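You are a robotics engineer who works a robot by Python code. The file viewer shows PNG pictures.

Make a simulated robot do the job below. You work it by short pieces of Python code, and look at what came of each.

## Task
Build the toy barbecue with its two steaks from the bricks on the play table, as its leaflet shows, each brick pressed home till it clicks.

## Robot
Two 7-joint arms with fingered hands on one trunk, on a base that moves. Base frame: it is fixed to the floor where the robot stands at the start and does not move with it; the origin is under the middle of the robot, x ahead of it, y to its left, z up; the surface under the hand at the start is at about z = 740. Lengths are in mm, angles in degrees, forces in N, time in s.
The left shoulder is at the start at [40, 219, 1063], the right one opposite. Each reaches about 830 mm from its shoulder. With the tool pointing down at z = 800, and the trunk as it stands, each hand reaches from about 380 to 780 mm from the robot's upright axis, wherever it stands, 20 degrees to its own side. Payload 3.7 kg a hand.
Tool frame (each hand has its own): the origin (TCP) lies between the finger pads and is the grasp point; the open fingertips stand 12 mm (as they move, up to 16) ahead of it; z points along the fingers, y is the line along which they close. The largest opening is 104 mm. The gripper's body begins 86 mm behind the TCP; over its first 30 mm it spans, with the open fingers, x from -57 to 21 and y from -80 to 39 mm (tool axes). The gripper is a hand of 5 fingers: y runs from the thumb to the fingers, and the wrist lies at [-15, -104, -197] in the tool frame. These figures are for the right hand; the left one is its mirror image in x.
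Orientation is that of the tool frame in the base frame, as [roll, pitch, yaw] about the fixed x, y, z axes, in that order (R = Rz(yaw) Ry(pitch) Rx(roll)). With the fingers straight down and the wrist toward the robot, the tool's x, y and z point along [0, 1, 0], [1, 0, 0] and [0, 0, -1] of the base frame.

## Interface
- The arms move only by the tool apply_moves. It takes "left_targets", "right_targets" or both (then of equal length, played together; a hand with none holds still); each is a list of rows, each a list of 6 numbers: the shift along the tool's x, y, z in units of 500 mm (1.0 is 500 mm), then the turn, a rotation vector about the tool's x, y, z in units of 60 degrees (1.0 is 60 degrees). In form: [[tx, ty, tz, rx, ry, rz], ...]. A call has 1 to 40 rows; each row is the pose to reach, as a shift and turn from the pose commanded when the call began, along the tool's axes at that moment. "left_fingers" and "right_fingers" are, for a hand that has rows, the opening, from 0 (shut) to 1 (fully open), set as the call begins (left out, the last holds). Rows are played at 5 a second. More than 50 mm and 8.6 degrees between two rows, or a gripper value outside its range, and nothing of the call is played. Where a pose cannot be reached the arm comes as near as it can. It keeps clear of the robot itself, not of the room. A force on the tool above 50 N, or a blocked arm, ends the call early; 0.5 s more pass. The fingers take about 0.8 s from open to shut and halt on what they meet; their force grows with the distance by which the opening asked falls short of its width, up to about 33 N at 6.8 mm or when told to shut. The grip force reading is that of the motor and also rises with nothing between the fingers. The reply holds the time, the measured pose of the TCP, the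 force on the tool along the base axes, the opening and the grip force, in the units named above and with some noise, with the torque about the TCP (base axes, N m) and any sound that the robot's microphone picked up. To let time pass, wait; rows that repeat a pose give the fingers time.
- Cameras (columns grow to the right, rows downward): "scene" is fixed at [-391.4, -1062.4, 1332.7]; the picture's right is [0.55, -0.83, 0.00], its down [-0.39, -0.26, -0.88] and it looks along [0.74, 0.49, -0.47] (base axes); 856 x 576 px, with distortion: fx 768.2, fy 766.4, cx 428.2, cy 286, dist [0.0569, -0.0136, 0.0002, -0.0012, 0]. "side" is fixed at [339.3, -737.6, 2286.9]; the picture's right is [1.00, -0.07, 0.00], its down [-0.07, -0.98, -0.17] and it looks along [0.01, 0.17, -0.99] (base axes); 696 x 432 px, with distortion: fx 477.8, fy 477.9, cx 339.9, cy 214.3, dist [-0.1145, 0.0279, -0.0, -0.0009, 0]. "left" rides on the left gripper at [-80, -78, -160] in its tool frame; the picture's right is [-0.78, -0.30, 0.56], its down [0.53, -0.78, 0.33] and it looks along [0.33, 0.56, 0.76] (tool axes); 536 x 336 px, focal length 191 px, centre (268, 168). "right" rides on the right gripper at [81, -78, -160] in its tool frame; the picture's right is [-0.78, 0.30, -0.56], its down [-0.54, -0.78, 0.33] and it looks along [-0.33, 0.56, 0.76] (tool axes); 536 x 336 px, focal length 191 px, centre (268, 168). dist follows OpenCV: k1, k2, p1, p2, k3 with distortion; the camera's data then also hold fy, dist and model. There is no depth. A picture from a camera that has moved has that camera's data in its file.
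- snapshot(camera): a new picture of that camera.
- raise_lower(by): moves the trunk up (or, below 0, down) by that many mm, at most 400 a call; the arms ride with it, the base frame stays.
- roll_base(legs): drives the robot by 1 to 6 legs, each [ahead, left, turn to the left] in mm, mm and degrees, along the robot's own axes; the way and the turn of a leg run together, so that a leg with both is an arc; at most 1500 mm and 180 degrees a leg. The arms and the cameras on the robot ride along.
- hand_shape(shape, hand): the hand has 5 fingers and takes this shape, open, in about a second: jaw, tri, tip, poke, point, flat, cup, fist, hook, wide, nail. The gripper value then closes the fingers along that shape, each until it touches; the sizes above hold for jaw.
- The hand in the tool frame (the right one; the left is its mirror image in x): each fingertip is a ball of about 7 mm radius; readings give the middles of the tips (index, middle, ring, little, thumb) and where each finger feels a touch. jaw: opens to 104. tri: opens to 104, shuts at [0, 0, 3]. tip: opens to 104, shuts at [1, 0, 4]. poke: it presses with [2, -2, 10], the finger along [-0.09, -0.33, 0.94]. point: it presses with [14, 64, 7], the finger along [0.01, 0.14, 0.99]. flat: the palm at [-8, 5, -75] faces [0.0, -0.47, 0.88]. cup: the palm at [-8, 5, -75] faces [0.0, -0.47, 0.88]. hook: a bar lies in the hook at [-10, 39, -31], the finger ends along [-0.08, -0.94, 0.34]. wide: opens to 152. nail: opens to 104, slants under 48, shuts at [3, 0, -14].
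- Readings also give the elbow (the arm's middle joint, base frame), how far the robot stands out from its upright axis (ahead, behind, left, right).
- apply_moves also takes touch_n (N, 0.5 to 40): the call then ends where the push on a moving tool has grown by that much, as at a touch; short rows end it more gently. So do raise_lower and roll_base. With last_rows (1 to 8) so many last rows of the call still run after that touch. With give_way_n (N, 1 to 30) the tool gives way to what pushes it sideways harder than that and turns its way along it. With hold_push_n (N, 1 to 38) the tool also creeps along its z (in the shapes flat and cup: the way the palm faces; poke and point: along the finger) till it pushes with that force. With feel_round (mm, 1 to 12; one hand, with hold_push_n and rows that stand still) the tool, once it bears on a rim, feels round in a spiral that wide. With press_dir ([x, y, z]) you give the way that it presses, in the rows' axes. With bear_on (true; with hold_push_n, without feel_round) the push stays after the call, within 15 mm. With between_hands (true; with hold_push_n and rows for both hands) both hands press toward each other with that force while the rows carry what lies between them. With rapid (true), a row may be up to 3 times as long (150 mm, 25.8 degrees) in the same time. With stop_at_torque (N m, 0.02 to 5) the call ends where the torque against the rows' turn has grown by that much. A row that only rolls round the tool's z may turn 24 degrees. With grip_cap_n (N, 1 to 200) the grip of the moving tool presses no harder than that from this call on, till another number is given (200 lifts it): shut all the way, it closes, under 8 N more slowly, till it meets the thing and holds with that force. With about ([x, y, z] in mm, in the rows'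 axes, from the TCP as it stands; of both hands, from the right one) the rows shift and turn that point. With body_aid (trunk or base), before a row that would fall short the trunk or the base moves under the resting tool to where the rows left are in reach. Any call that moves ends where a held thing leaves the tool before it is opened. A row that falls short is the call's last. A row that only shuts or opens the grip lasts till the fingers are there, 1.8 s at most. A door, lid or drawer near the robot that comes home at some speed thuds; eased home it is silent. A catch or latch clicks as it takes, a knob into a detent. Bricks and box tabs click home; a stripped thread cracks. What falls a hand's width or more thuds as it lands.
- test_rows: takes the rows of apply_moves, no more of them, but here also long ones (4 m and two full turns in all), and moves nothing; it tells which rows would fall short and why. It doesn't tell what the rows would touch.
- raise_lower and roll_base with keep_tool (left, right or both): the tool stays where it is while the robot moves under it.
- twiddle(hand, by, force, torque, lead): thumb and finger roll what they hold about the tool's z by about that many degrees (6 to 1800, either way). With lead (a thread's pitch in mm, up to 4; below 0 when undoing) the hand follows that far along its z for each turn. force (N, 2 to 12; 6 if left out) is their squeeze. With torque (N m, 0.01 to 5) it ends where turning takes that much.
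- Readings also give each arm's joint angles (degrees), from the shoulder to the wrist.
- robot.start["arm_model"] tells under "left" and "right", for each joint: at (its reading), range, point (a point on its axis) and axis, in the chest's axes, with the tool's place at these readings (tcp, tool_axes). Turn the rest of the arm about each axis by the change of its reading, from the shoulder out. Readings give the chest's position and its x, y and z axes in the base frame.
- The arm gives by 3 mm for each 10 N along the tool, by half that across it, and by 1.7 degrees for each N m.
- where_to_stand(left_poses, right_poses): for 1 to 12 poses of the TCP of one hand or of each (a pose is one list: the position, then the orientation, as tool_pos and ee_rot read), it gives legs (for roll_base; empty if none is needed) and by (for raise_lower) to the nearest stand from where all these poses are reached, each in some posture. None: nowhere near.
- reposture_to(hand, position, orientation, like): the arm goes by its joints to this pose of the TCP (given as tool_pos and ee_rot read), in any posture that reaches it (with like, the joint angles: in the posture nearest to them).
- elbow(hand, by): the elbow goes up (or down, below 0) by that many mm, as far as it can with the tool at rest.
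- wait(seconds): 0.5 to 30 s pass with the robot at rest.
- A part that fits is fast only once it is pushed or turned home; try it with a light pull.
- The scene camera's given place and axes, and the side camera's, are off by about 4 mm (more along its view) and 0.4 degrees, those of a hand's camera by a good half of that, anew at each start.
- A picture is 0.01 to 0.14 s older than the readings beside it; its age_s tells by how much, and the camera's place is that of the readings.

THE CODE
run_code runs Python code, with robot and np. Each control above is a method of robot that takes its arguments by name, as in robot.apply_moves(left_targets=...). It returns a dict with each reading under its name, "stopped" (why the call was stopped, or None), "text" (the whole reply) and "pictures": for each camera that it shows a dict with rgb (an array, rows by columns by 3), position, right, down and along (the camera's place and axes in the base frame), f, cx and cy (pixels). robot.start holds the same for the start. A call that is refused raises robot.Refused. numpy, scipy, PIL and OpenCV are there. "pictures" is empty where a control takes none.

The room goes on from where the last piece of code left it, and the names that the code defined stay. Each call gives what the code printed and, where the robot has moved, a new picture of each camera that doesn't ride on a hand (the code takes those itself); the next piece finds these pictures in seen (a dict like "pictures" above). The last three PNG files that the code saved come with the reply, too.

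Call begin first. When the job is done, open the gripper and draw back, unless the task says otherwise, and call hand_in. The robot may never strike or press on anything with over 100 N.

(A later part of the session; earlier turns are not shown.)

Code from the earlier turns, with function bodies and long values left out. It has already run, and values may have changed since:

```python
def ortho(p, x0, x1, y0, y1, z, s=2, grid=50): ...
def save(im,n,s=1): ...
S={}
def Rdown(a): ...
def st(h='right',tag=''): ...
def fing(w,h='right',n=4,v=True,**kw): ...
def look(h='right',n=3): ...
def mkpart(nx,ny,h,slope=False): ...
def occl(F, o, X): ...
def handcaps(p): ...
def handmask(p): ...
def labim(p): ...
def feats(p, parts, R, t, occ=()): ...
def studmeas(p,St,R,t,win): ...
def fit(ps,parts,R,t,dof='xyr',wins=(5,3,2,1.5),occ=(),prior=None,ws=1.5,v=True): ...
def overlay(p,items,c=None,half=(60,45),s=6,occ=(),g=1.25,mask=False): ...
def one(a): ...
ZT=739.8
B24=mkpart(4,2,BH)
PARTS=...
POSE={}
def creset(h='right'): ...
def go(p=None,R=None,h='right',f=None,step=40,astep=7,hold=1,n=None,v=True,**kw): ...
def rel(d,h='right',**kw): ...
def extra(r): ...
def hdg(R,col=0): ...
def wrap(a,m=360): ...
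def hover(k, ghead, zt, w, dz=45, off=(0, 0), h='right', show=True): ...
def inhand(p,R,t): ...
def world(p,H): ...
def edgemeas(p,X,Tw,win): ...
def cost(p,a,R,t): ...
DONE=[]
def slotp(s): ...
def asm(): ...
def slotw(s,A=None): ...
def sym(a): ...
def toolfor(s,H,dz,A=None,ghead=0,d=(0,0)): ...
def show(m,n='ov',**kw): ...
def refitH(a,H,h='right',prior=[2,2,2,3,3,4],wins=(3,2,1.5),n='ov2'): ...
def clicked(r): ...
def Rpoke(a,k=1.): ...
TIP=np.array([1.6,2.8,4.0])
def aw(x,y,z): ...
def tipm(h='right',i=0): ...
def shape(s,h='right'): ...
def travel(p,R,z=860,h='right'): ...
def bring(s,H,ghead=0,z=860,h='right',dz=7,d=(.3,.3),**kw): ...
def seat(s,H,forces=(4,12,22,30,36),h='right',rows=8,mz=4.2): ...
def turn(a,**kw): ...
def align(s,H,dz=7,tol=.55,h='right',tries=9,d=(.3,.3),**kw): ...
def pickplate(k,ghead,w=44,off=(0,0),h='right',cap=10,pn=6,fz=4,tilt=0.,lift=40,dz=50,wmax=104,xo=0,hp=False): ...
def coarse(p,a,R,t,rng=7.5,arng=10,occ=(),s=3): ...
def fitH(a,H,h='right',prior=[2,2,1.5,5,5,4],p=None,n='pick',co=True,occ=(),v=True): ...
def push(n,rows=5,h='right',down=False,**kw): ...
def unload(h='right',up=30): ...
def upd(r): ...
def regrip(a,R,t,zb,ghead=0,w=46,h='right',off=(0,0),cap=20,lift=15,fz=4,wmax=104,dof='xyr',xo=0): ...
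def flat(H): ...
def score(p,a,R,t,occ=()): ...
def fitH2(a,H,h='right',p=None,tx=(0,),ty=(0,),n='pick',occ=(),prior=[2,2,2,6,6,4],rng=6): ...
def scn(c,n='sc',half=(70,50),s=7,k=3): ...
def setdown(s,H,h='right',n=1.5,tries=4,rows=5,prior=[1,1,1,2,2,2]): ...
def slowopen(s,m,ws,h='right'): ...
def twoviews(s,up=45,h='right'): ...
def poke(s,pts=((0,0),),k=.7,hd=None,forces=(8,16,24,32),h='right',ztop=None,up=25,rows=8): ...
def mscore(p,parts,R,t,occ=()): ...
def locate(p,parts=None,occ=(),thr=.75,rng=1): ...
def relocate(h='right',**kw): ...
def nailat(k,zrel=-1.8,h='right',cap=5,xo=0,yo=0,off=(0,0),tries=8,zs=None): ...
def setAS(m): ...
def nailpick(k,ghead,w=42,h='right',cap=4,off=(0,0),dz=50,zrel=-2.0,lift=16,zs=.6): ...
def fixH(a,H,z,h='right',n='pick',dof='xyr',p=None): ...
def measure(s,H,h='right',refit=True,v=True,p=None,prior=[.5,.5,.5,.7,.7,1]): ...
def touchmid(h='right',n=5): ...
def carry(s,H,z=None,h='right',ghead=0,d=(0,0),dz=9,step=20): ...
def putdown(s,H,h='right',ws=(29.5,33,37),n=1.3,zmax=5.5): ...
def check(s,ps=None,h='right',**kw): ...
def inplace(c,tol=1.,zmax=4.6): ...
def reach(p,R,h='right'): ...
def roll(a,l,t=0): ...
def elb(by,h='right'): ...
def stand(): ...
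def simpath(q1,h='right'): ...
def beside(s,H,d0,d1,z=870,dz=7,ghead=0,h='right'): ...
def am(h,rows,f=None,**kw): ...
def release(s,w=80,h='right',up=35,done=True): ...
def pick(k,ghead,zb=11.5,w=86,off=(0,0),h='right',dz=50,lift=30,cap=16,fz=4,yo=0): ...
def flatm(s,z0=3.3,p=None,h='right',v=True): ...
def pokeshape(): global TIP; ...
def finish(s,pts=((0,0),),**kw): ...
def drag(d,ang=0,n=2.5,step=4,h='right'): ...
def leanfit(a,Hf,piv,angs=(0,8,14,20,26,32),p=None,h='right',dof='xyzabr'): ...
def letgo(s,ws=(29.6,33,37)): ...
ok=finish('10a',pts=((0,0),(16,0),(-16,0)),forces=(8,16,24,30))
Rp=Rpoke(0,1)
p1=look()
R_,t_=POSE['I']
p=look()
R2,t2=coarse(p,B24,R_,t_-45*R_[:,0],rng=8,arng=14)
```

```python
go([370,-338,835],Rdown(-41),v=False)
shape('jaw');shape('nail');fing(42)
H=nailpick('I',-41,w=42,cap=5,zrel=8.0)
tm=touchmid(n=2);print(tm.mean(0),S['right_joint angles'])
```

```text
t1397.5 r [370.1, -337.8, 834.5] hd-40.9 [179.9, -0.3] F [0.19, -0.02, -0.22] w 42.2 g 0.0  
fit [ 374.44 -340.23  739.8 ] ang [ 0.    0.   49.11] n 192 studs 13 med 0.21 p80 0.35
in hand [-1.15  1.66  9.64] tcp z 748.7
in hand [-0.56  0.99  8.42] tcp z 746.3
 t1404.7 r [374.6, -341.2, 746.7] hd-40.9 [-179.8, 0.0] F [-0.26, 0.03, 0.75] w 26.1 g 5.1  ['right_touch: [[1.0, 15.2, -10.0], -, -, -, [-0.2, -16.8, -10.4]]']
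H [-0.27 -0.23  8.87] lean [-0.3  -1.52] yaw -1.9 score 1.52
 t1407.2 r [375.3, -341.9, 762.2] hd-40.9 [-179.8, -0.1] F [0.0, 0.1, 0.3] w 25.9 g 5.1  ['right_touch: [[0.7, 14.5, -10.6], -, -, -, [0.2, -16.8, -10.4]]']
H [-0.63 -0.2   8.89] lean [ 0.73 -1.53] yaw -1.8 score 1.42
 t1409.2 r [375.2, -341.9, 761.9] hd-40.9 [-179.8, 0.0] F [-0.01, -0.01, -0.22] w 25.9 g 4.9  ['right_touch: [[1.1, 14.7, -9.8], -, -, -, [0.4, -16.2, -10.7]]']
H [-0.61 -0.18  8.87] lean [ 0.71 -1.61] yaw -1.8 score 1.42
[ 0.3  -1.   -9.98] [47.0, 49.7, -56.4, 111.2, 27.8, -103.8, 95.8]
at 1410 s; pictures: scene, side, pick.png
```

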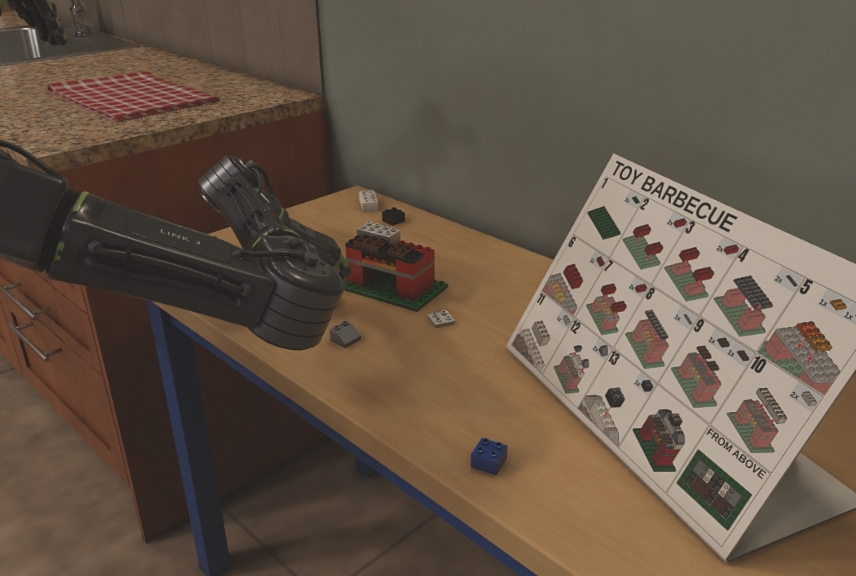

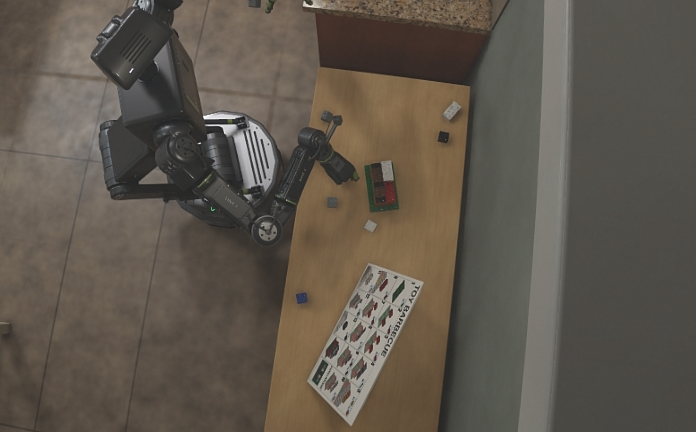

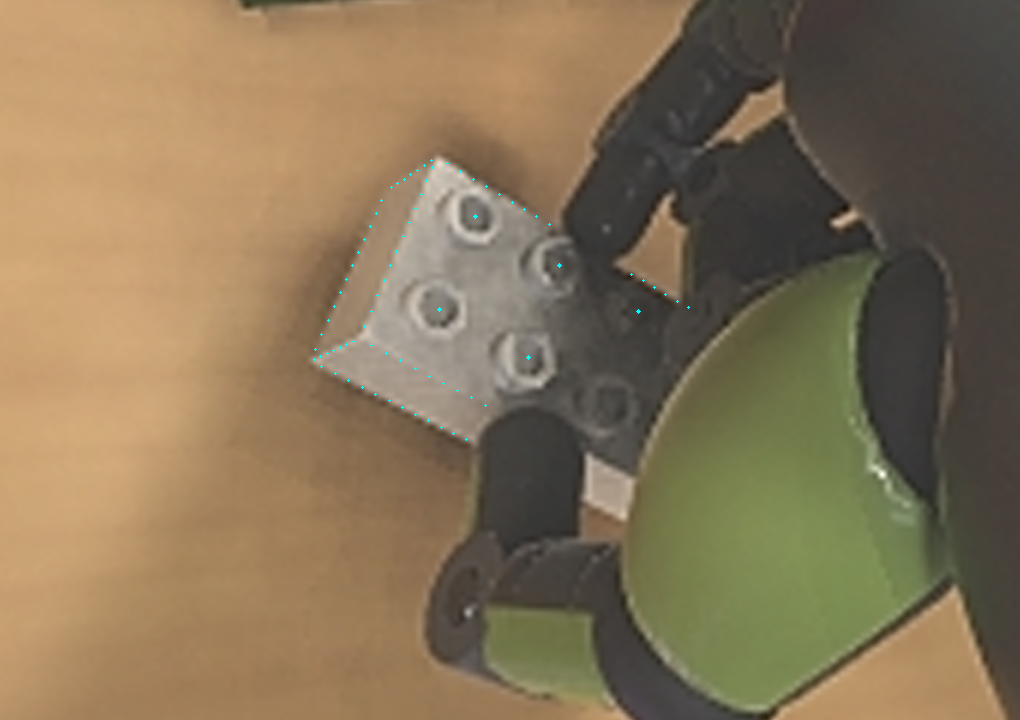

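```python
m=beside('10b',H,(2.8,2.8),(.7,1.0),z=865,dz=7.5)
st()
```

```text
10b err [ 2.87  2.21 33.67] yaw 2.42 lean [-4.91 -2.07] base [ 498.05 -392.9   739.15] -87.79 sc 1.27 1.51
10b err [ 3.34  3.58 25.98] yaw 0.38 lean [-3.95 -1.41] base [ 497.03 -393.89  739.23] -87.86 sc 1.27 1.52
10b err [2.9  2.71 7.03] yaw 1.65 lean [ 0.16 -1.69] base [ 497.7  -393.01  739.81] -87.80 sc 1.31 1.53
10b err [2.96 2.1  7.45] yaw -1.27 lean [-3.67 -1.45] base [ 497.75 -393.29  740.45] -87.82 sc 1.29 1.58
10b err [0.77 1.04 7.36] yaw 0.60 lean [-2.96 -1.56] base [ 497.61 -392.51  740.39] -87.92 sc 1.27 1.59
 t1419.8 r [515.2, -423.0, 828.7] hd-0.2 [-178.5, -0.8] F [0.44, -0.14, -0.23] w 26.0 g 5.4  ['right_touch: [[-0.5, 15.5, -8.6], -, -, -, [-1.6, -16.8, -8.0]]']
at 1420 s; pictures: scene, side, ov.png
```

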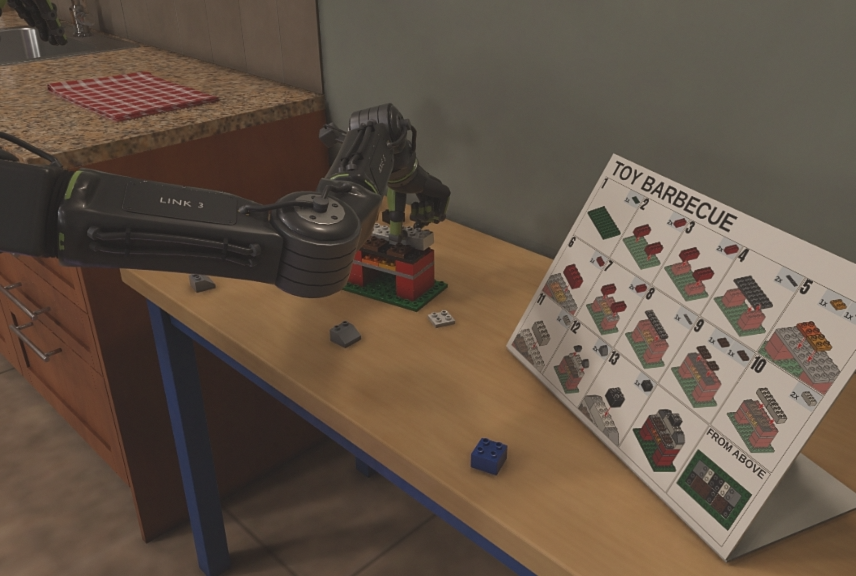

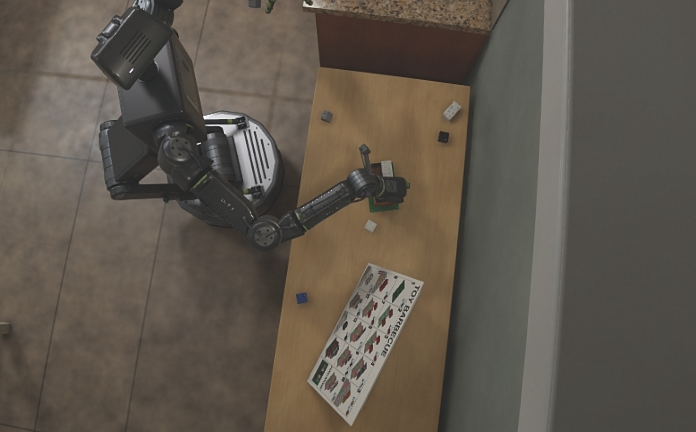

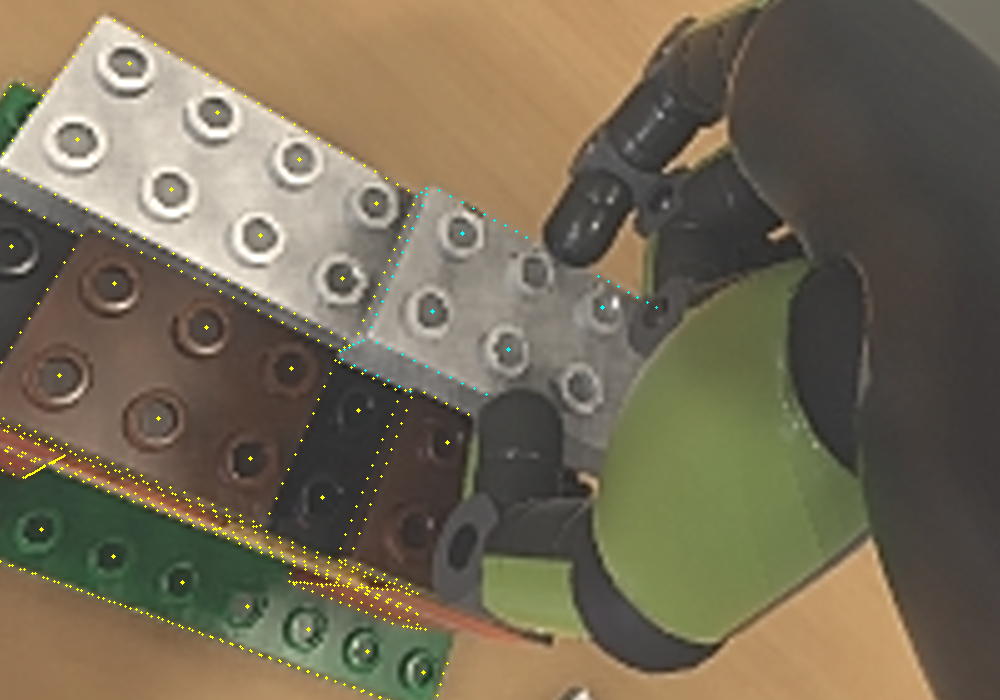

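```python
H=inhand(m['p'],m['Rh'],m['th']);print(H[1])
m=setdown('10b',H,n=1.3,tries=6,prior=[1,1,1,3,3,2]);setAS(m);m2=flatm('10b');show(m,half=(70,50),s=8)
```

```text
[-1.54  0.76 10.41]
push1.3 t1421.3 r [515.1, -423.6, 825.0] hd-0.2 [-178.4, -0.8] F [0.09, -0.03, -0.11] w 26.0 g 5.4  ['right_touch: [[0.1, 14.9, -9.4], -, -, -, [-1.6, -17.2, -7.6]]']
10b err [1.81 1.5  3.79] yaw 0.32 lean [-3.28 -1.58] base [ 497.46 -392.56  739.53] -88.01 sc 1.32 1.60
push1.3 t1422.6 r [514.8, -424.1, 821.0] hd-0.2 [-178.4, -0.8] F [-0.18, -0.17, -0.21] w 26.0 g 5.7  ['right_touch: [[0.5, 15.0, -8.4], -, -, -, [-1.9, -17.1, -8.0]]']
10b err [0.99 1.67 1.99] yaw 0.13 lean [-1.68 -1.86] base [ 496.68 -392.64  738.9 ] -88.09 sc 1.33 1.55
push1.3 t1423.8 r [515.3, -424.0, 821.9] hd-0.1 [-178.6, -0.9] F [-0.02, -0.02, 0.6] w 26.1 g 5.1  ['right_touch: [[0.2, 14.4, -9.6], -, -, -, [-1.6, -17.0, -7.9]]']
10b err [0.55 1.81 1.23] yaw 0.42 lean [ 0.6  -2.34] base [ 497.1  -392.25  739.34] -87.98 sc 1.31 1.56
10b flat err [0.23 0.16 3.3 ] yaw 0.30 base [ 497.1  -392.25  739.34] sc 1.30 1.23
at 1424 s; pictures: scene, side, ov.png
```

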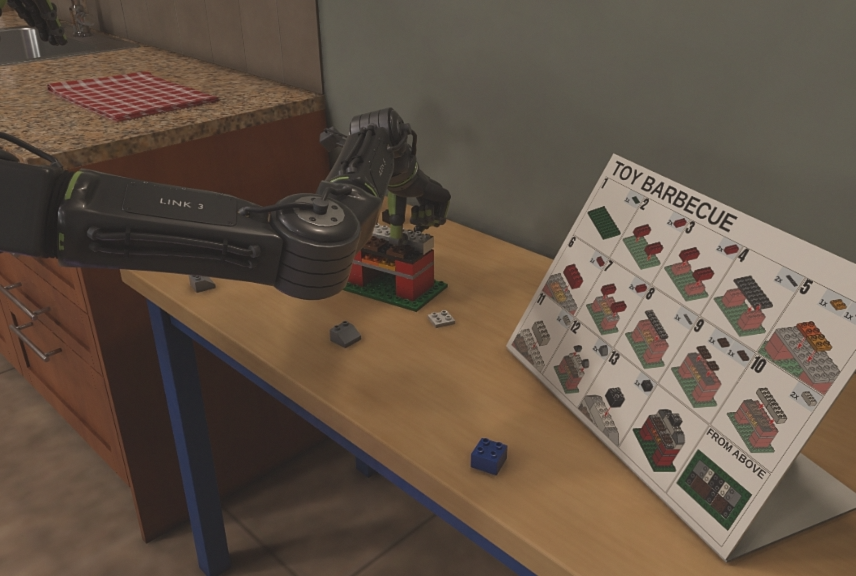

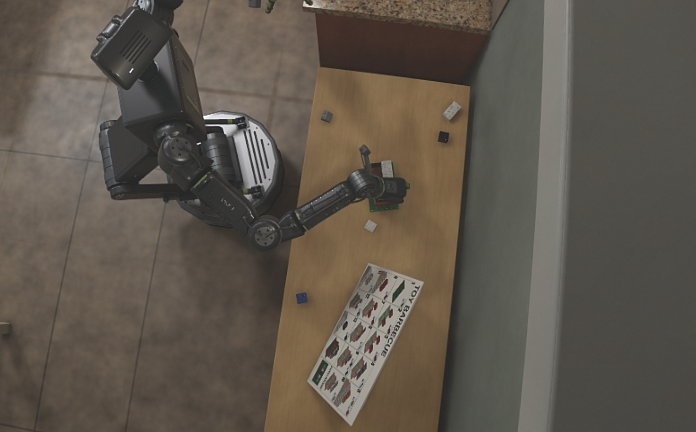

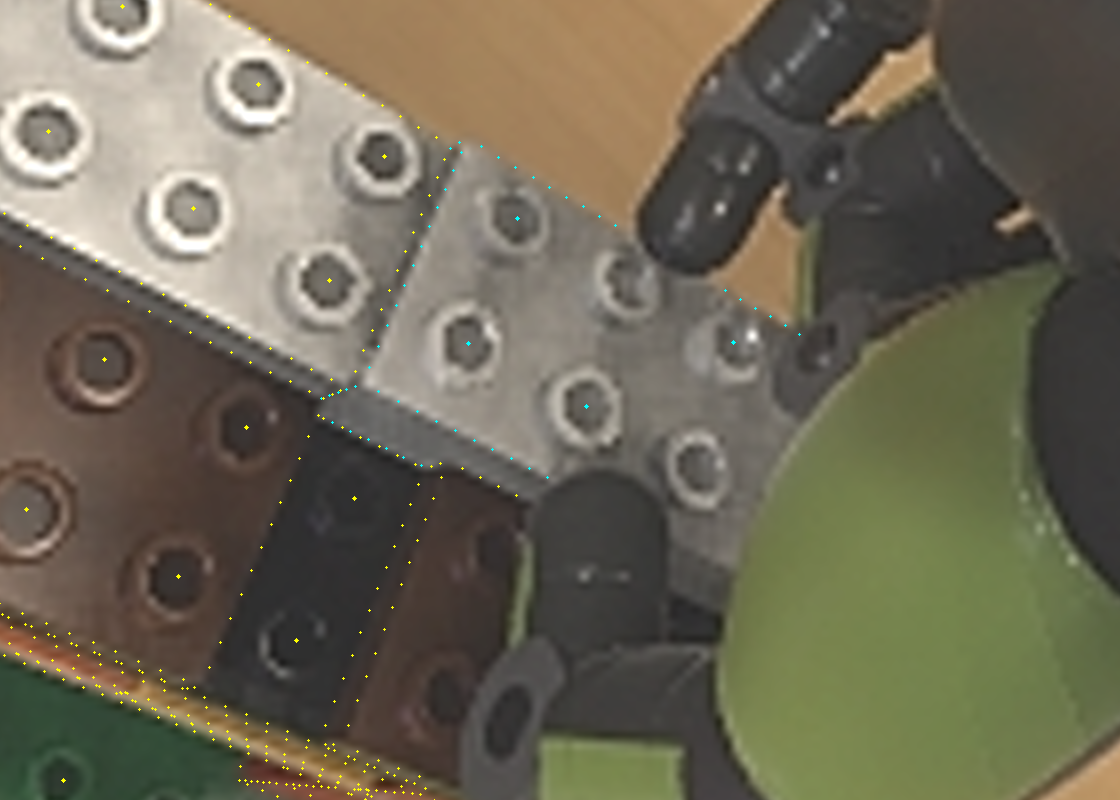

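```python
c=letgo('10b')
if np.abs(c['e'][:2]).max()<1 and c['e'][2]<4.2:
    ok=finish('10b',pts=((0,0),(16,0),(-16,0)),forces=(8,16,24,30));print(ok,DONE)
```

```text
t1424.7 r [514.5, -424.1, 820.2] hd-0.1 [-178.5, -0.8] F [0.1, 0.12, 0.87] w 29.1 g 0.1  ['right_touch: [-, -, -, -, [1.2, -16.7, -10.6]]']
10b flat err [0.15 0.11 3.3 ] yaw 0.40 base [ 496.73 -392.94  739.06] sc 1.34 1.17
 t1425.6 r [514.8, -423.8, 820.3] hd0.0 [-178.5, -0.8] F [-0.08, -0.17, 0.19] w 32.3 g 0.1  
10b flat err [ 0.18 -0.14  3.3 ] yaw 0.01 base [ 496.83 -392.98  739.14] sc 1.30 1.07
 t1426.4 r [514.8, -423.9, 820.3] hd0.0 [-178.5, -0.8] F [0.08, -0.11, 0.17] w 35.8 g 0.1  
10b flat err [ 0.26 -0.04  3.3 ] yaw 0.23 base [ 496.84 -393.01  739.07] sc 1.32 1.15
check 10b err [0.36 0.27 3.14] yaw -0.36 lean [ 0.12 -2.16] base [ 497.87 -391.49  739.8 ] -87.70 moved 0.2 score [1.73 1.43]
TIP [ 2.7 -0.9  3.3]
push3 t1441.4 r [516.1, -426.5, 845.9] hd1.2 [160.4, -5.4] F [0.17, -0.21, 1.25] w 0.0 g 0.1  ['right_touch: [[-2.6, 3.0, 9.9], -, -, -, -]']
  tip [1.27 1.31 7.04]
push8 t1443.5 r [516.4, -426.6, 845.5] hd1.2 [160.1, -5.4] F [0.21, 0.3, 6.8] w 0.0 g 0.0  ['right_touch: [[-2.6, 4.1, 9.4], -, -, -, -]']
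  tip [1.89 3.29 6.99]
push16 t1445.3 r [516.0, -425.4, 843.4] hd1.3 [159.4, -5.4] F [1.15, -0.61, 12.71] w 0.0 g 0.0  ['right_touch: [[-2.4, 4.7, 10.0], -, -, -, -]']
  tip [0.73 3.51 4.58]
push24 t1447.1 r [517.2, -425.3, 842.3] hd1.0 [158.5, -5.5] F [2.05, -0.53, 21.92] w 0.0 g 0.0  ['right_touch: [[-2.8, 4.9, 8.7], -, -, -, -]']
  tip [-0.01  4.85  4.71]
push30 t1449.0 r [517.4, -425.2, 842.5] hd1.4 [158.4, -5.4] F [1.4, -1.52, 28.62] w 0.0 g 0.0  ['right_touch: [[-2.6, 5.6, 9.9], -, -, -, -]']
  tip [-0.11  5.04  4.91]
push3 t1457.6 r [514.1, -443.5, 841.5] hd1.2 [160.6, -5.3] F [0.04, -0.08, 0.0] w 0.0 g 0.1  
push3 t1459.5 r [515.3, -443.7, 838.8] hd1.3 [160.5, -5.3] F [-0.4, 0.46, 2.3] w 0.0 g 0.1  ['right_touch: [[-2.4, 2.1, 8.6], -, -, -, -]']
  tip [19.21  1.87  0.06]
push8 t1461.8 r [514.2, -442.8, 840.6] hd1.4 [160.4, -5.2] F [2.24, -0.73, 7.35] w 0.0 g 0.2  ['right_touch: [[1.5, -10.4, 4.5], -, -, -, -]']
  tip [ 15.17 -11.13   2.17]
push16 t1463.6 r [513.3, -441.8, 838.5] hd1.3 [160.0, -5.4] F [-0.52, -0.71, 14.23] w 0.0 g 0.0  ['right_touch: [[-0.5, -8.8, 5.8], -, -, -, -]']
  tip [ 14.14 -10.97   0.18]
push24 t1465.6 r [513.0, -441.8, 838.4] hd1.3 [159.5, -5.4] F [-1.27, -1.15, 22.03] w 0.0 g 0.0  ['right_touch: [[0.4, -7.6, 6.4], -, -, -, -]']
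  tip [ 14.12 -11.25   0.  ]
push30 t1467.7 r [512.9, -443.0, 837.3] hd1.1 [159.2, -5.6] F [-1.71, -1.94, 28.26] w 0.0 g 0.0  ['right_touch: [[3.3, -9.2, 5.8], -, -, -, -]']
  tip [ 16.1  -12.35  -1.15]
push3 t1477.8 r [511.6, -414.8, 842.7] hd1.4 [160.5, -4.9] F [0.14, -0.23, 0.24] w 0.0 g 0.1  ['right_touch: [[0.1, 1.5, 9.7], -, -, -, -]']
push3 t1479.7 r [511.2, -412.4, 842.3] hd1.4 [160.5, -4.9] F [-0.44, -0.28, 3.16] w 0.0 g 0.1  ['right_touch: [[-1.2, 4.2, 9.5], -, -, -, -]']
  tip [-12.49  -1.35   3.75]
push8 t1481.8 r [511.5, -412.8, 842.5] hd1.4 [160.0, -4.9] F [0.14, -0.23, 6.78] w 0.0 g 0.1  ['right_touch: [[-0.7, 4.1, 10.0], -, -, -, -]']
  tip [-12.15  -0.56   4.37]
   >> 1483.9 heard: click
push16 t1483.9 r [514.5, -412.7, 842.4] hd1.3 [159.3, -5.0] F [3.01, -0.59, 14.22] w 0.0 g 0.1  ['right_touch: [[-1.0, 1.1, 9.3], -, -, -, -]', 'heard: click']
  tip [-13.84  -2.11   3.49]
clicked True
  searched: score 1.37 [ 491.35 -396.78  739.5 ]
check 10b err [-0.37 -0.13  0.13] yaw -0.16 lean [0.44 0.52] base [ 491.42 -396.59  739.8 ] -81.94 moved 0.2 score [1.38 1.61]
True ['2a', '2b', '3a', '3b', '4f', '4b', '5o', '5y', '6', '7a', '7b', '8', '9a', '9b', '10a', '10b']
at 1491 s; pictures: scene, side, ov.png
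```

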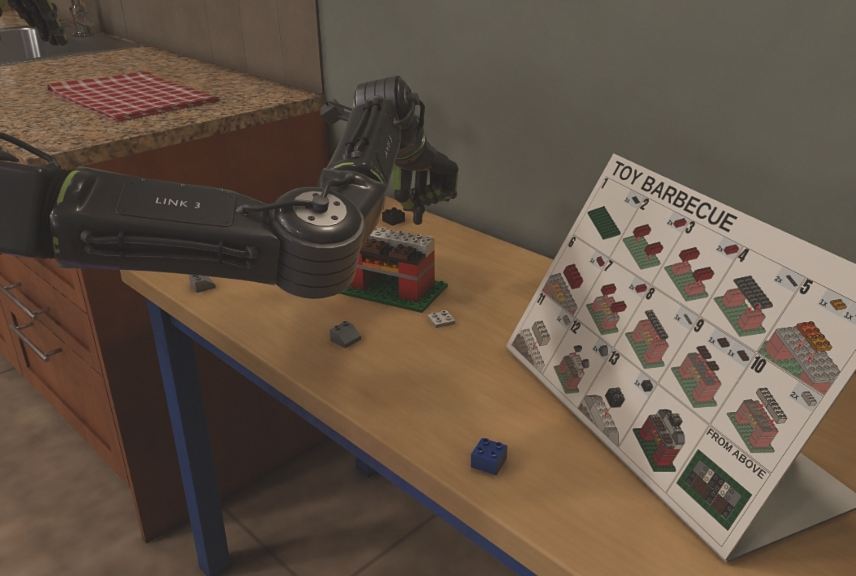

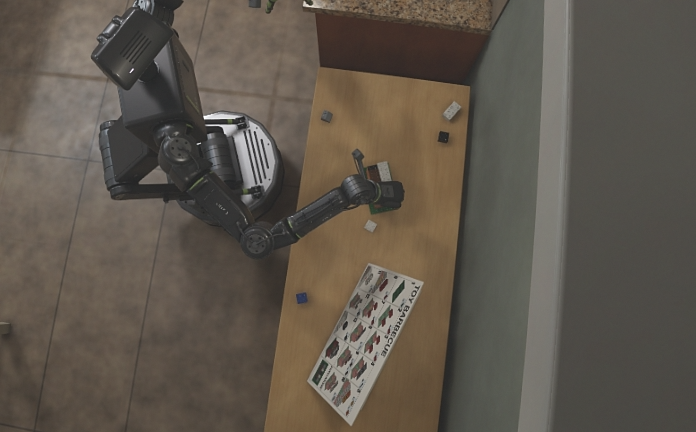

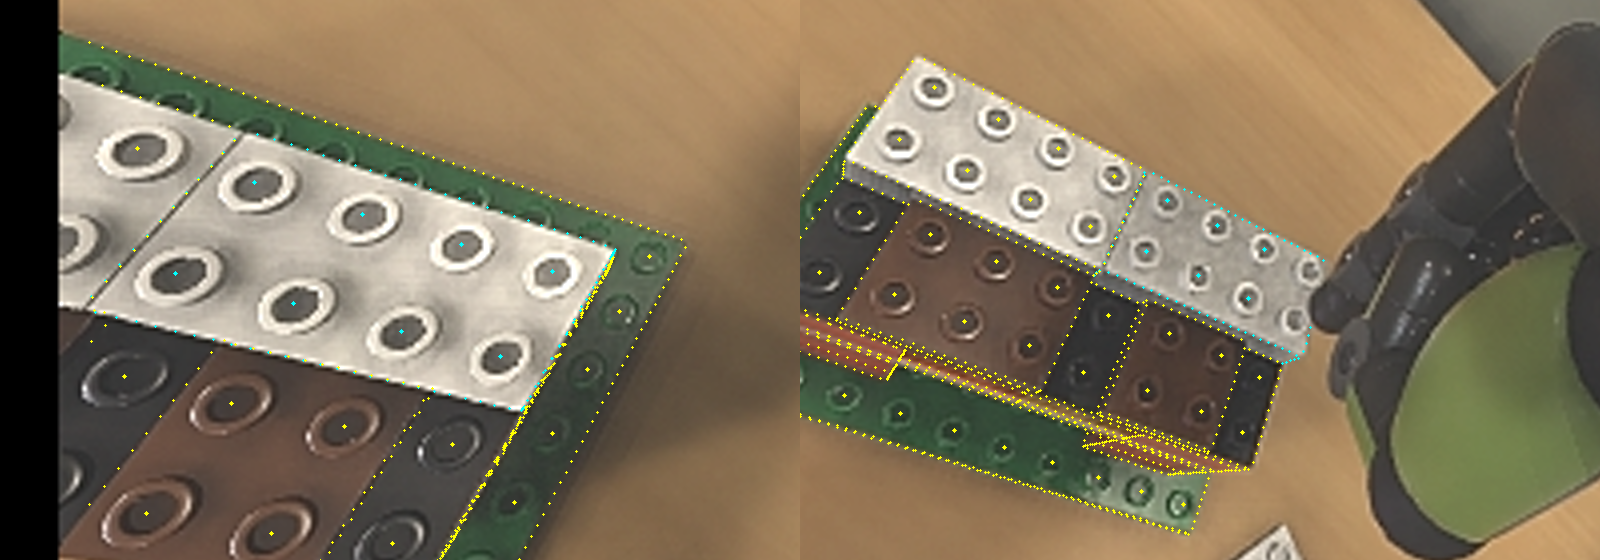

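```python
go([480,-330,900],Rpoke(5,1),v=False)
roll(135,5,0);turn(4.5)
pokeshape();Rp=Rpoke(10,1)
reach([762,-145,765],Rp);reach([762,-145,830],Rp)
go([690,-170,860],Rp,hold=2);p=look();print(S['right_joint angles'])
save(ortho(p,600,860,-300,-60,ZT,s=3),'o1');save(p['rgb'],'now',2)
```

```text
[-18.9, -96.4, 10.2] None []
 t1495.2 r [611.9, -300.8, 900.3] hd3.9 [160.7, -5.5] F [-0.1, 0.2, 0.2] w 0.0 g 0.0  
[-16.9, -98.8, 14.6] None []
 t1496.3 r [626.6, -252.4, 900.8] hd8.4 [160.7, -5.4] F [0.3, -0.5, -0.4] w 0.0 g 0.1  
TIP [3.9 1.5 2.4]
every row is in reach
right fingertips at the last pose, as now bent (base frame): [[763.0, -139.0, 763.0], [746.0, -159.0, 808.0], [743.0, -176.0, 813.0], [742.0, -191.0, 818.0], [745.0, -144.0, 804.0]]
every row is in reach
right fingertips at the last pose, as now bent (base frame): [[763.0, -139.0, 829.0], [746.0, -159.0, 873.0], [743.0, -176.0, 878.0], [741.0, -190.0, 883.0], [745.0, -143.0, 869.0]]
 t1497.5 r [689.6, -166.2, 861.2] hd9.1 [160.7, -5.2] F [0.6, 0.15, 0.17] w 0.0 g 0.0  
[58.5, 41.7, -52.6, 88.9, 30.0, -58.8, 49.4]
at 1497 s; pictures: scene, side, o1.png, now.png
```

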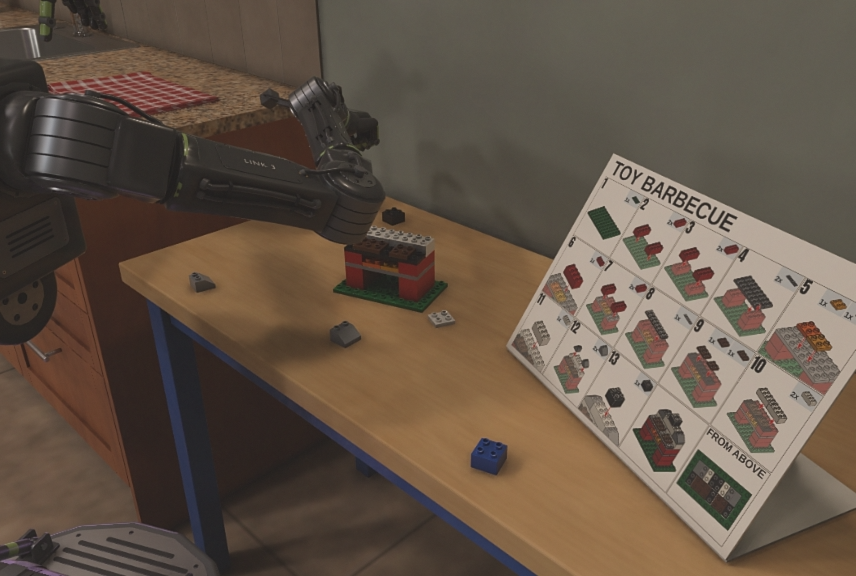

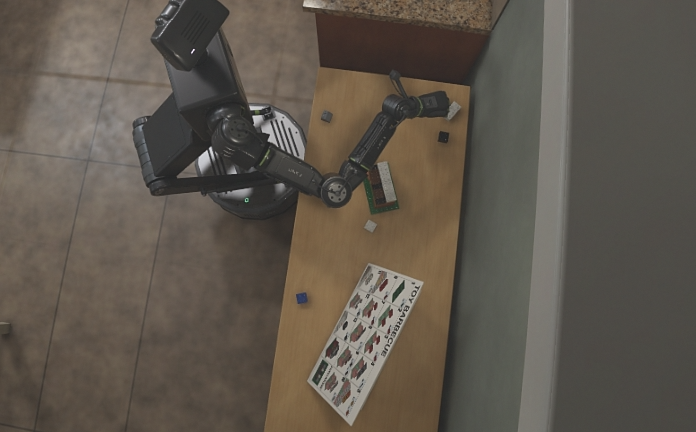

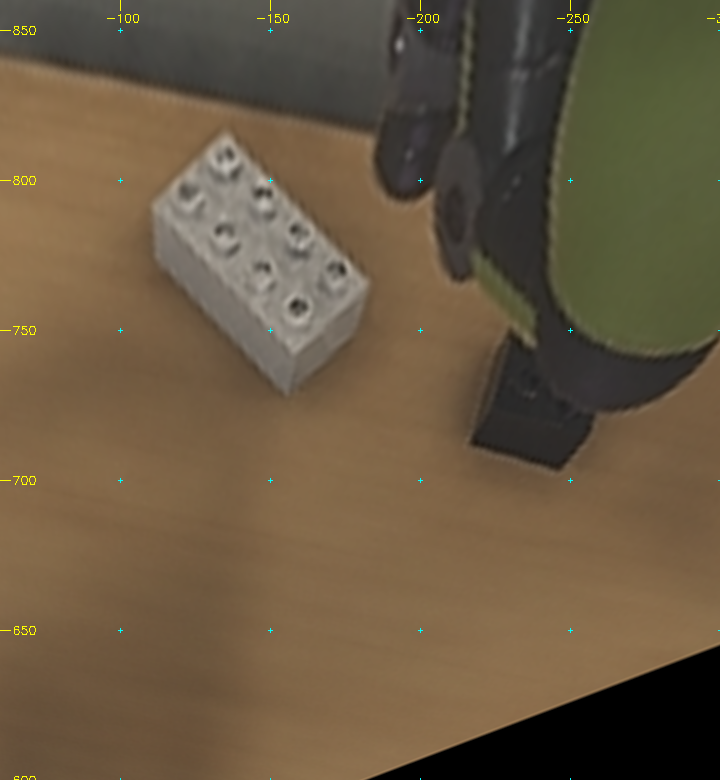

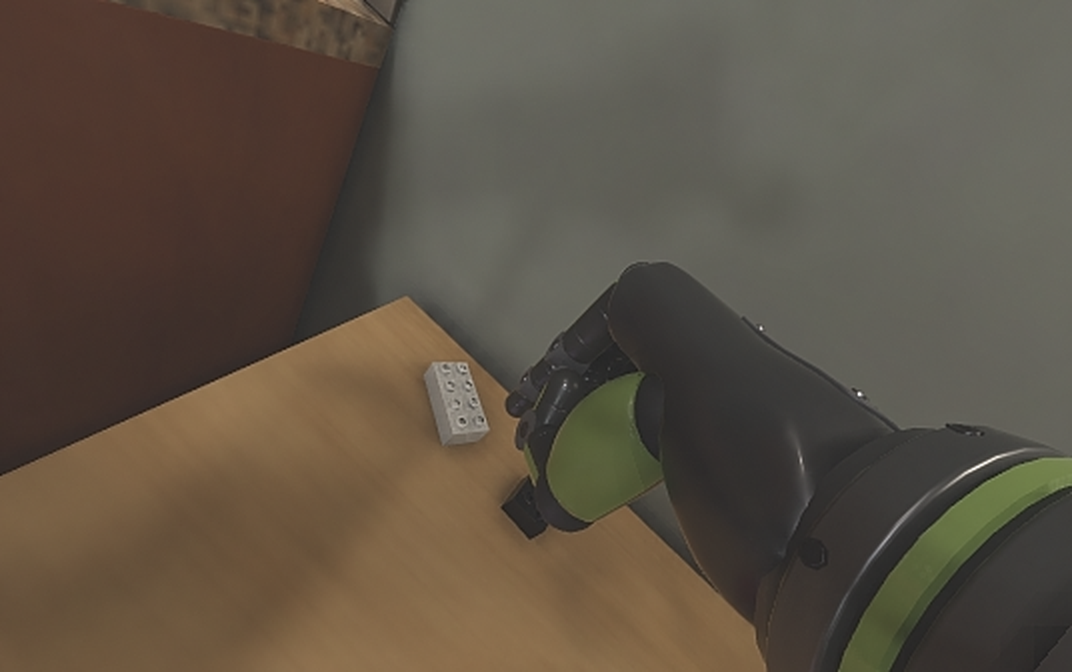

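```python
def slide(k,d,hd=10,n=2,ztop=19.2,hz=815,off=(0,0),up=50):
    a=PARTS[k][0];Rp=Rpoke(hd,1);R_,t_=POSE[k]
    go(np.r_[t_[:2]-[8,0],hz]-Rp@TIP,Rp,hold=2,step=20,v=False);p1=look()
    POSE[k]=fit(p1,one(a),R_,t_,'xyr',wins=(4,3,2,1.5));R_,t_=POSE[k];print('elbow',S['right_elbow'])
    if S['right_elbow'][2]<955: elb(975-S['right_elbow'][2])
    pk=t_+R_@np.r_[off,0]
    r=go(np.r_[pk[:2],ZT+ztop+7+8]-Rp@TIP,Rp,step=8,hold=2,touch_n=2);print('elbow',S['right_elbow'])
    for i in range(4):
        r=push(n,6,down=True)
        if r['right_mean force'][2]>1: break
    drag(d,n=n,step=5)
    unload(up=up)
    p=look();R2,t2=coarse(p,a,R_,t_+np.r_[d,0],rng=8,arng=21);POSE[k]=fit(p,one(a),R2,t2,'xyr',wins=(3,2,1.5));print(score(p,a,*POSE[k]))
    save(overlay(p,[(one(a),*POSE[k])],half=(100,70),s=4),'ov');print(S['right_joint angles'],S['right_elbow'])
slide('J',np.array([-130.,-18]))
```

```text
fit [ 761.42 -145.7   739.8 ] ang [ 0.   0.  43.9] n 116 studs 8 med 0.16 p80 0.29
elbow [357.1, -381.2, 946.5]
[66.4, 33.9, -65.6, 65.6, 33.4, -43.4, 48.9] [361.6, -389.4, 969.7] [] None
 t1501.9 r [761.8, -148.9, 776.4] hd9.1 [160.9, -5.1] F [-0.53, 0.4, 0.03] w 0.0 g 0.1  
elbow [364.9, -377.8, 956.4]
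push2 t1503.4 r [760.9, -149.9, 770.9] hd9.1 [160.9, -5.1] F [0.0, 0.11, -0.13] w 0.0 g 0.1  
push2 t1504.8 r [762.5, -149.7, 768.6] hd9.1 [160.6, -5.0] F [-0.43, 0.1, 0.39] w 0.0 g 0.1  ['right_touch: [[0.7, 0.8, 6.8], -, -, -, -]']
push2 t1506.2 r [762.5, -150.2, 768.6] hd9.1 [160.7, -5.1] F [-0.46, 0.93, 2.19] w 0.0 g 0.1  ['right_touch: [[-0.1, 1.3, 8.2], -, -, -, -]']
 t1512.1 r [631.6, -168.6, 769.7] hd9.1 [160.7, -5.2] F [1.1, -0.1, 0.8] w 0.0 g 0.0  ['right_touch: [[4.0, -6.8, 5.9], -, -, -, -]']
fit [ 623.9  -164.88  739.8 ] ang [ 0.    0.   43.95] n 118 studs 8 med 0.27 p80 0.39
1.3745165144794975
[53.8, 48.8, -60.0, 101.9, 22.9, -58.7, 63.4] [315.8, -473.7, 949.8]
at 1514 s; pictures: scene, side, ov.png
```

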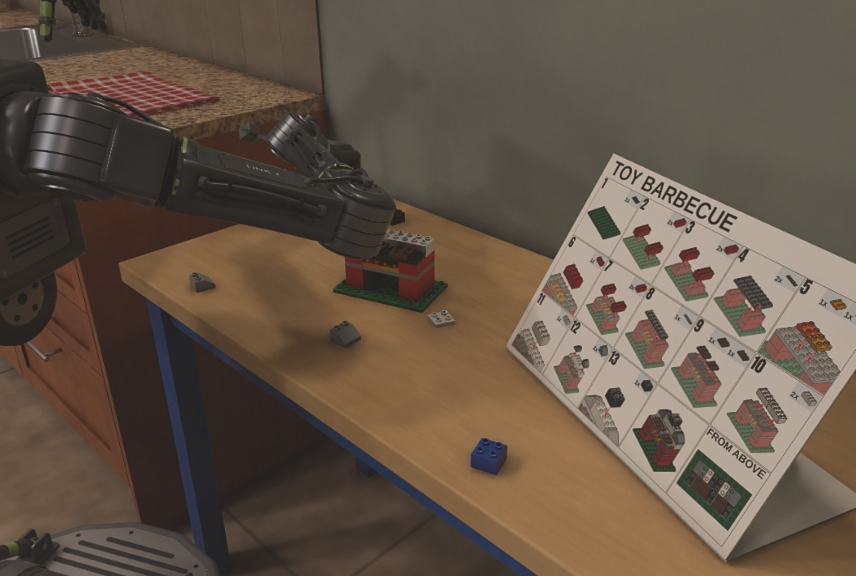

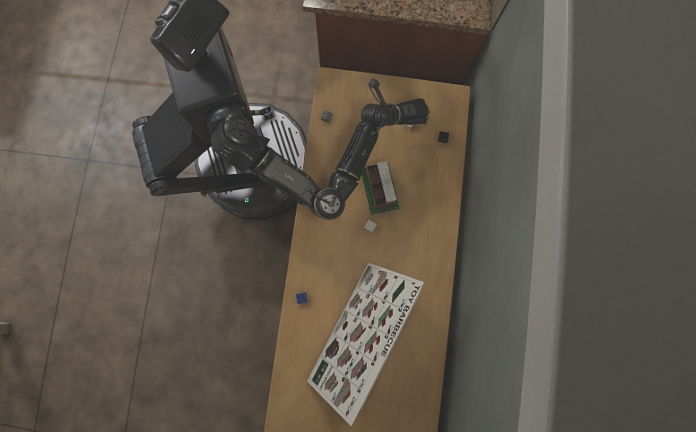

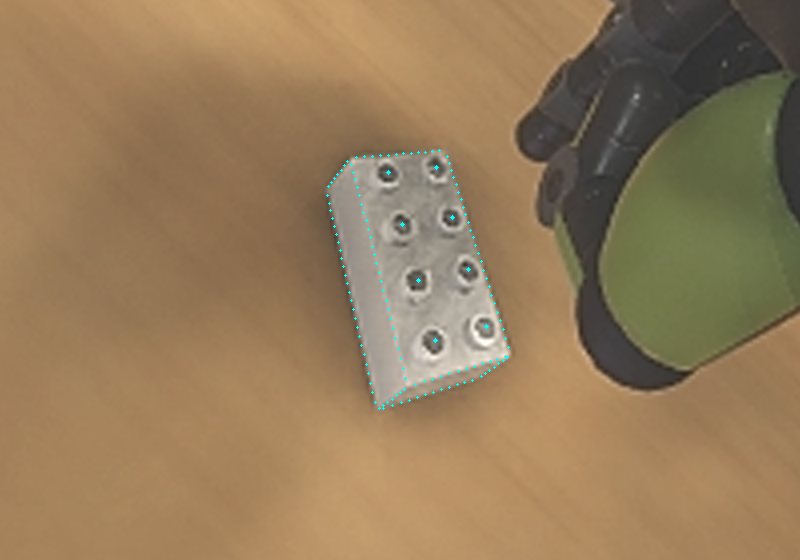

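```python
reach([624,-165,756],Rdown(-46));reach([624,-165,810],Rdown(-46))
go([624,-165,840],Rdown(-46));print(S['right_joint angles'],S['right_elbow'])
shape('jaw');shape('tri');fing(54)
if S['right_elbow'][2]<975: elb(990-S['right_elbow'][2])
H=pick('J',-46,zb=12,w=54,cap=16,yo=-1)
print(S['right_joint angles'],S['right_elbow'])
```

```text
every row is in reach
right fingertips at the last pose, as now bent (base frame): [[627.0, -163.0, 754.0], [616.0, -169.0, 804.0], [601.0, -177.0, 812.0], [590.0, -185.0, 819.0], [626.0, -158.0, 798.0]]
every row is in reach
right fingertips at the last pose, as now bent (base frame): [[627.0, -163.0, 808.0], [615.0, -169.0, 858.0], [601.0, -177.0, 866.0], [590.0, -185.0, 873.0], [626.0, -158.0, 852.0]]
 t1517.3 r [624.2, -165.1, 841.0] hd-46.1 [-179.8, 0.0] F [0.3, -0.4, -0.6] w 0.0 g 0.1  
[66.3, 22.5, -55.3, 76.8, 22.8, -112.0, 90.5] [371.5, -329.7, 959.6]
 t1521.0 r [624.2, -165.2, 840.9] hd-46.1 [-179.8, 0.0] F [-0.07, 0.05, -0.04] w 53.9 g 0.2  
[73.4, 25.8, -67.9, 76.6, 34.5, -108.3, 97.6] [385.2, -343.0, 994.9] [] None
fit [ 624.01 -164.89  739.8 ] ang [ 0.    0.   43.55] n 200 studs 15 med 0.18 p80 0.46
pick err [-1.44  0.38 -1.63]
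pick err [-0.13 -0.43 -0.07]
 t1528.5 r [625.3, -165.7, 755.4] hd-46.1 [179.6, 0.0] F [-0.05, -0.03, 0.04] w 24.5 g 15.9  ['right_touch: [[9.3, 13.8, 3.8], [-8.4, 13.4, 3.4], -, -, [-0.1, -16.7, 2.7]]']
H0 [-0.11 -1.52 15.93] [-0.11 -1.55 15.93]
 t1529.9 r [624.0, -166.4, 785.6] hd-46.1 [179.6, 0.0] F [-0.3, 0.0, -0.27] w 24.5 g 16.0  ['right_touch: [[9.2, 14.3, 3.8], [-8.8, 13.8, 4.3], -, -, [0.8, -16.4, 3.1]]']
H [-1.01 -1.35 16.35] lean [ 1.11 -0.26] yaw 0.9 score 1.56
[68.5, 25.3, -69.7, 74.7, 31.6, -103.1, 100.0] [373.8, -343.9, 969.3]
at 1530 s; pictures: scene, side, pick.png
```

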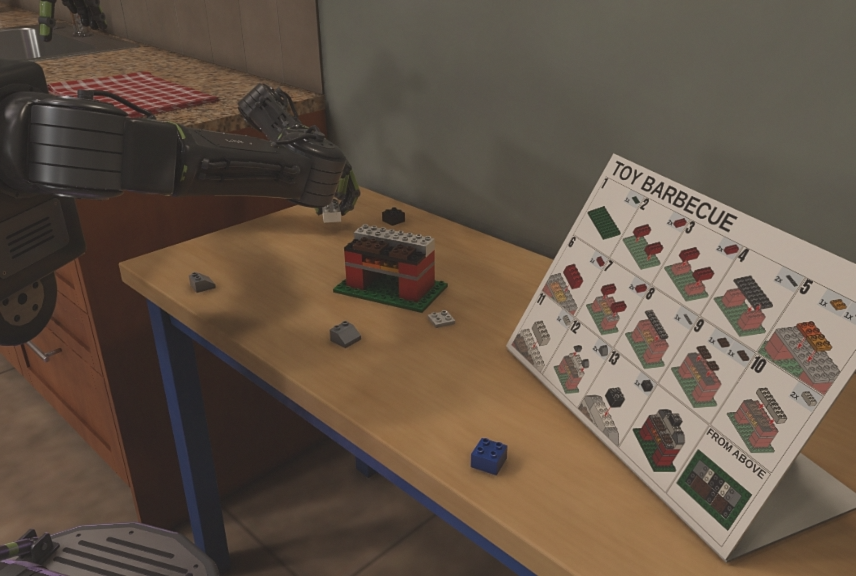

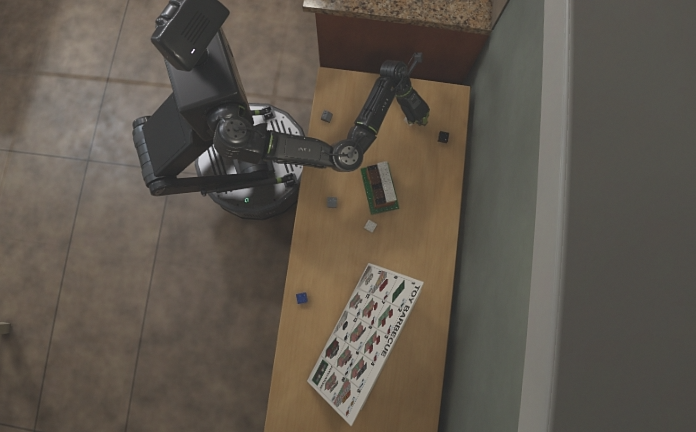

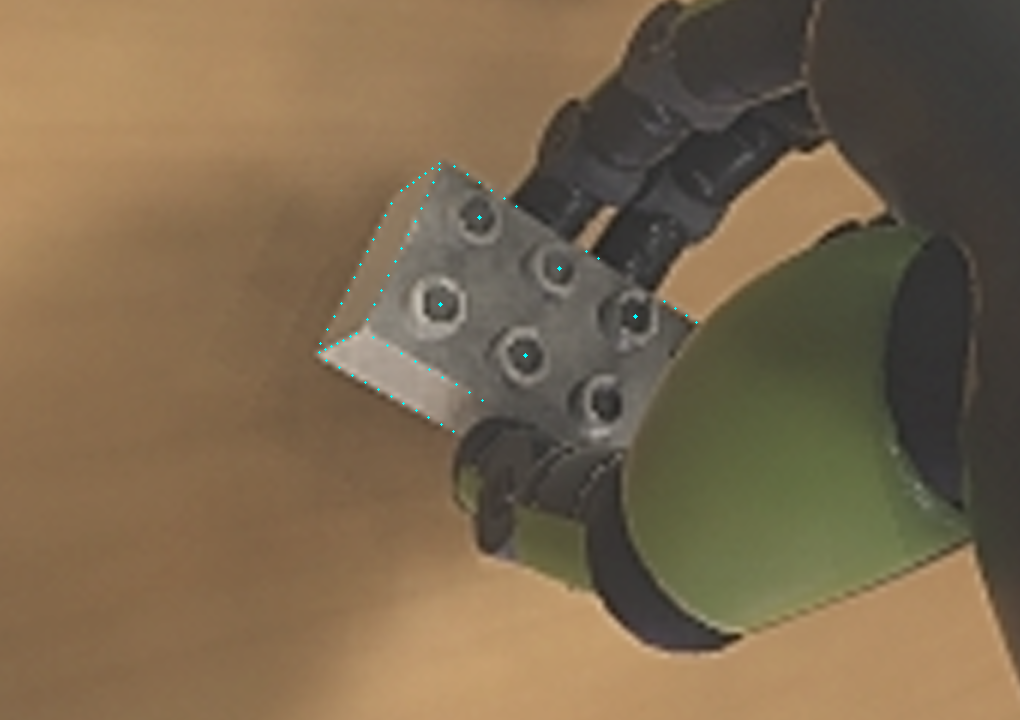

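```python
m=carry('11',H,z=880,dz=7,d=(.3,.3),ghead=8)
st();print(S['right_joint angles'],S['right_elbow'])
```

```text
11 err [-1.04  0.1  27.14] yaw 1.20 lean [0.28 0.81] base [ 490.33 -396.1   739.54] -82.11 sc 1.15 1.48
11 err [-1.26  0.46  8.57] yaw 1.51 lean [-0.21  0.18] base [ 490.91 -397.    739.81] -82.09 sc 1.16 1.56
11 err [ 0.35 -0.28  7.75] yaw 0.70 lean [ 0.06 -0.31] base [ 490.44 -395.92  739.64] -82.18 sc 1.15 1.53
11 err [-0.02  0.44  7.3 ] yaw 0.16 lean [ 0.15 -0.35] base [ 490.95 -396.38  739.38] -82.14 sc 1.16 1.50
 t1539.8 r [507.7, -393.4, 853.2] hd7.8 [-179.9, -1.6] F [0.12, -0.32, 0.25] w 23.6 g 15.4  ['right_touch: [[8.4, 13.7, 4.2], [-9.1, 13.7, 4.5], -, -, [0.5, -17.8, 3.2]]']
[58.9, 91.0, -62.3, 117.1, 66.7, -56.0, 41.2] [172.8, -604.5, 1066.5]
at 1540 s; pictures: scene, side, ov.png
```

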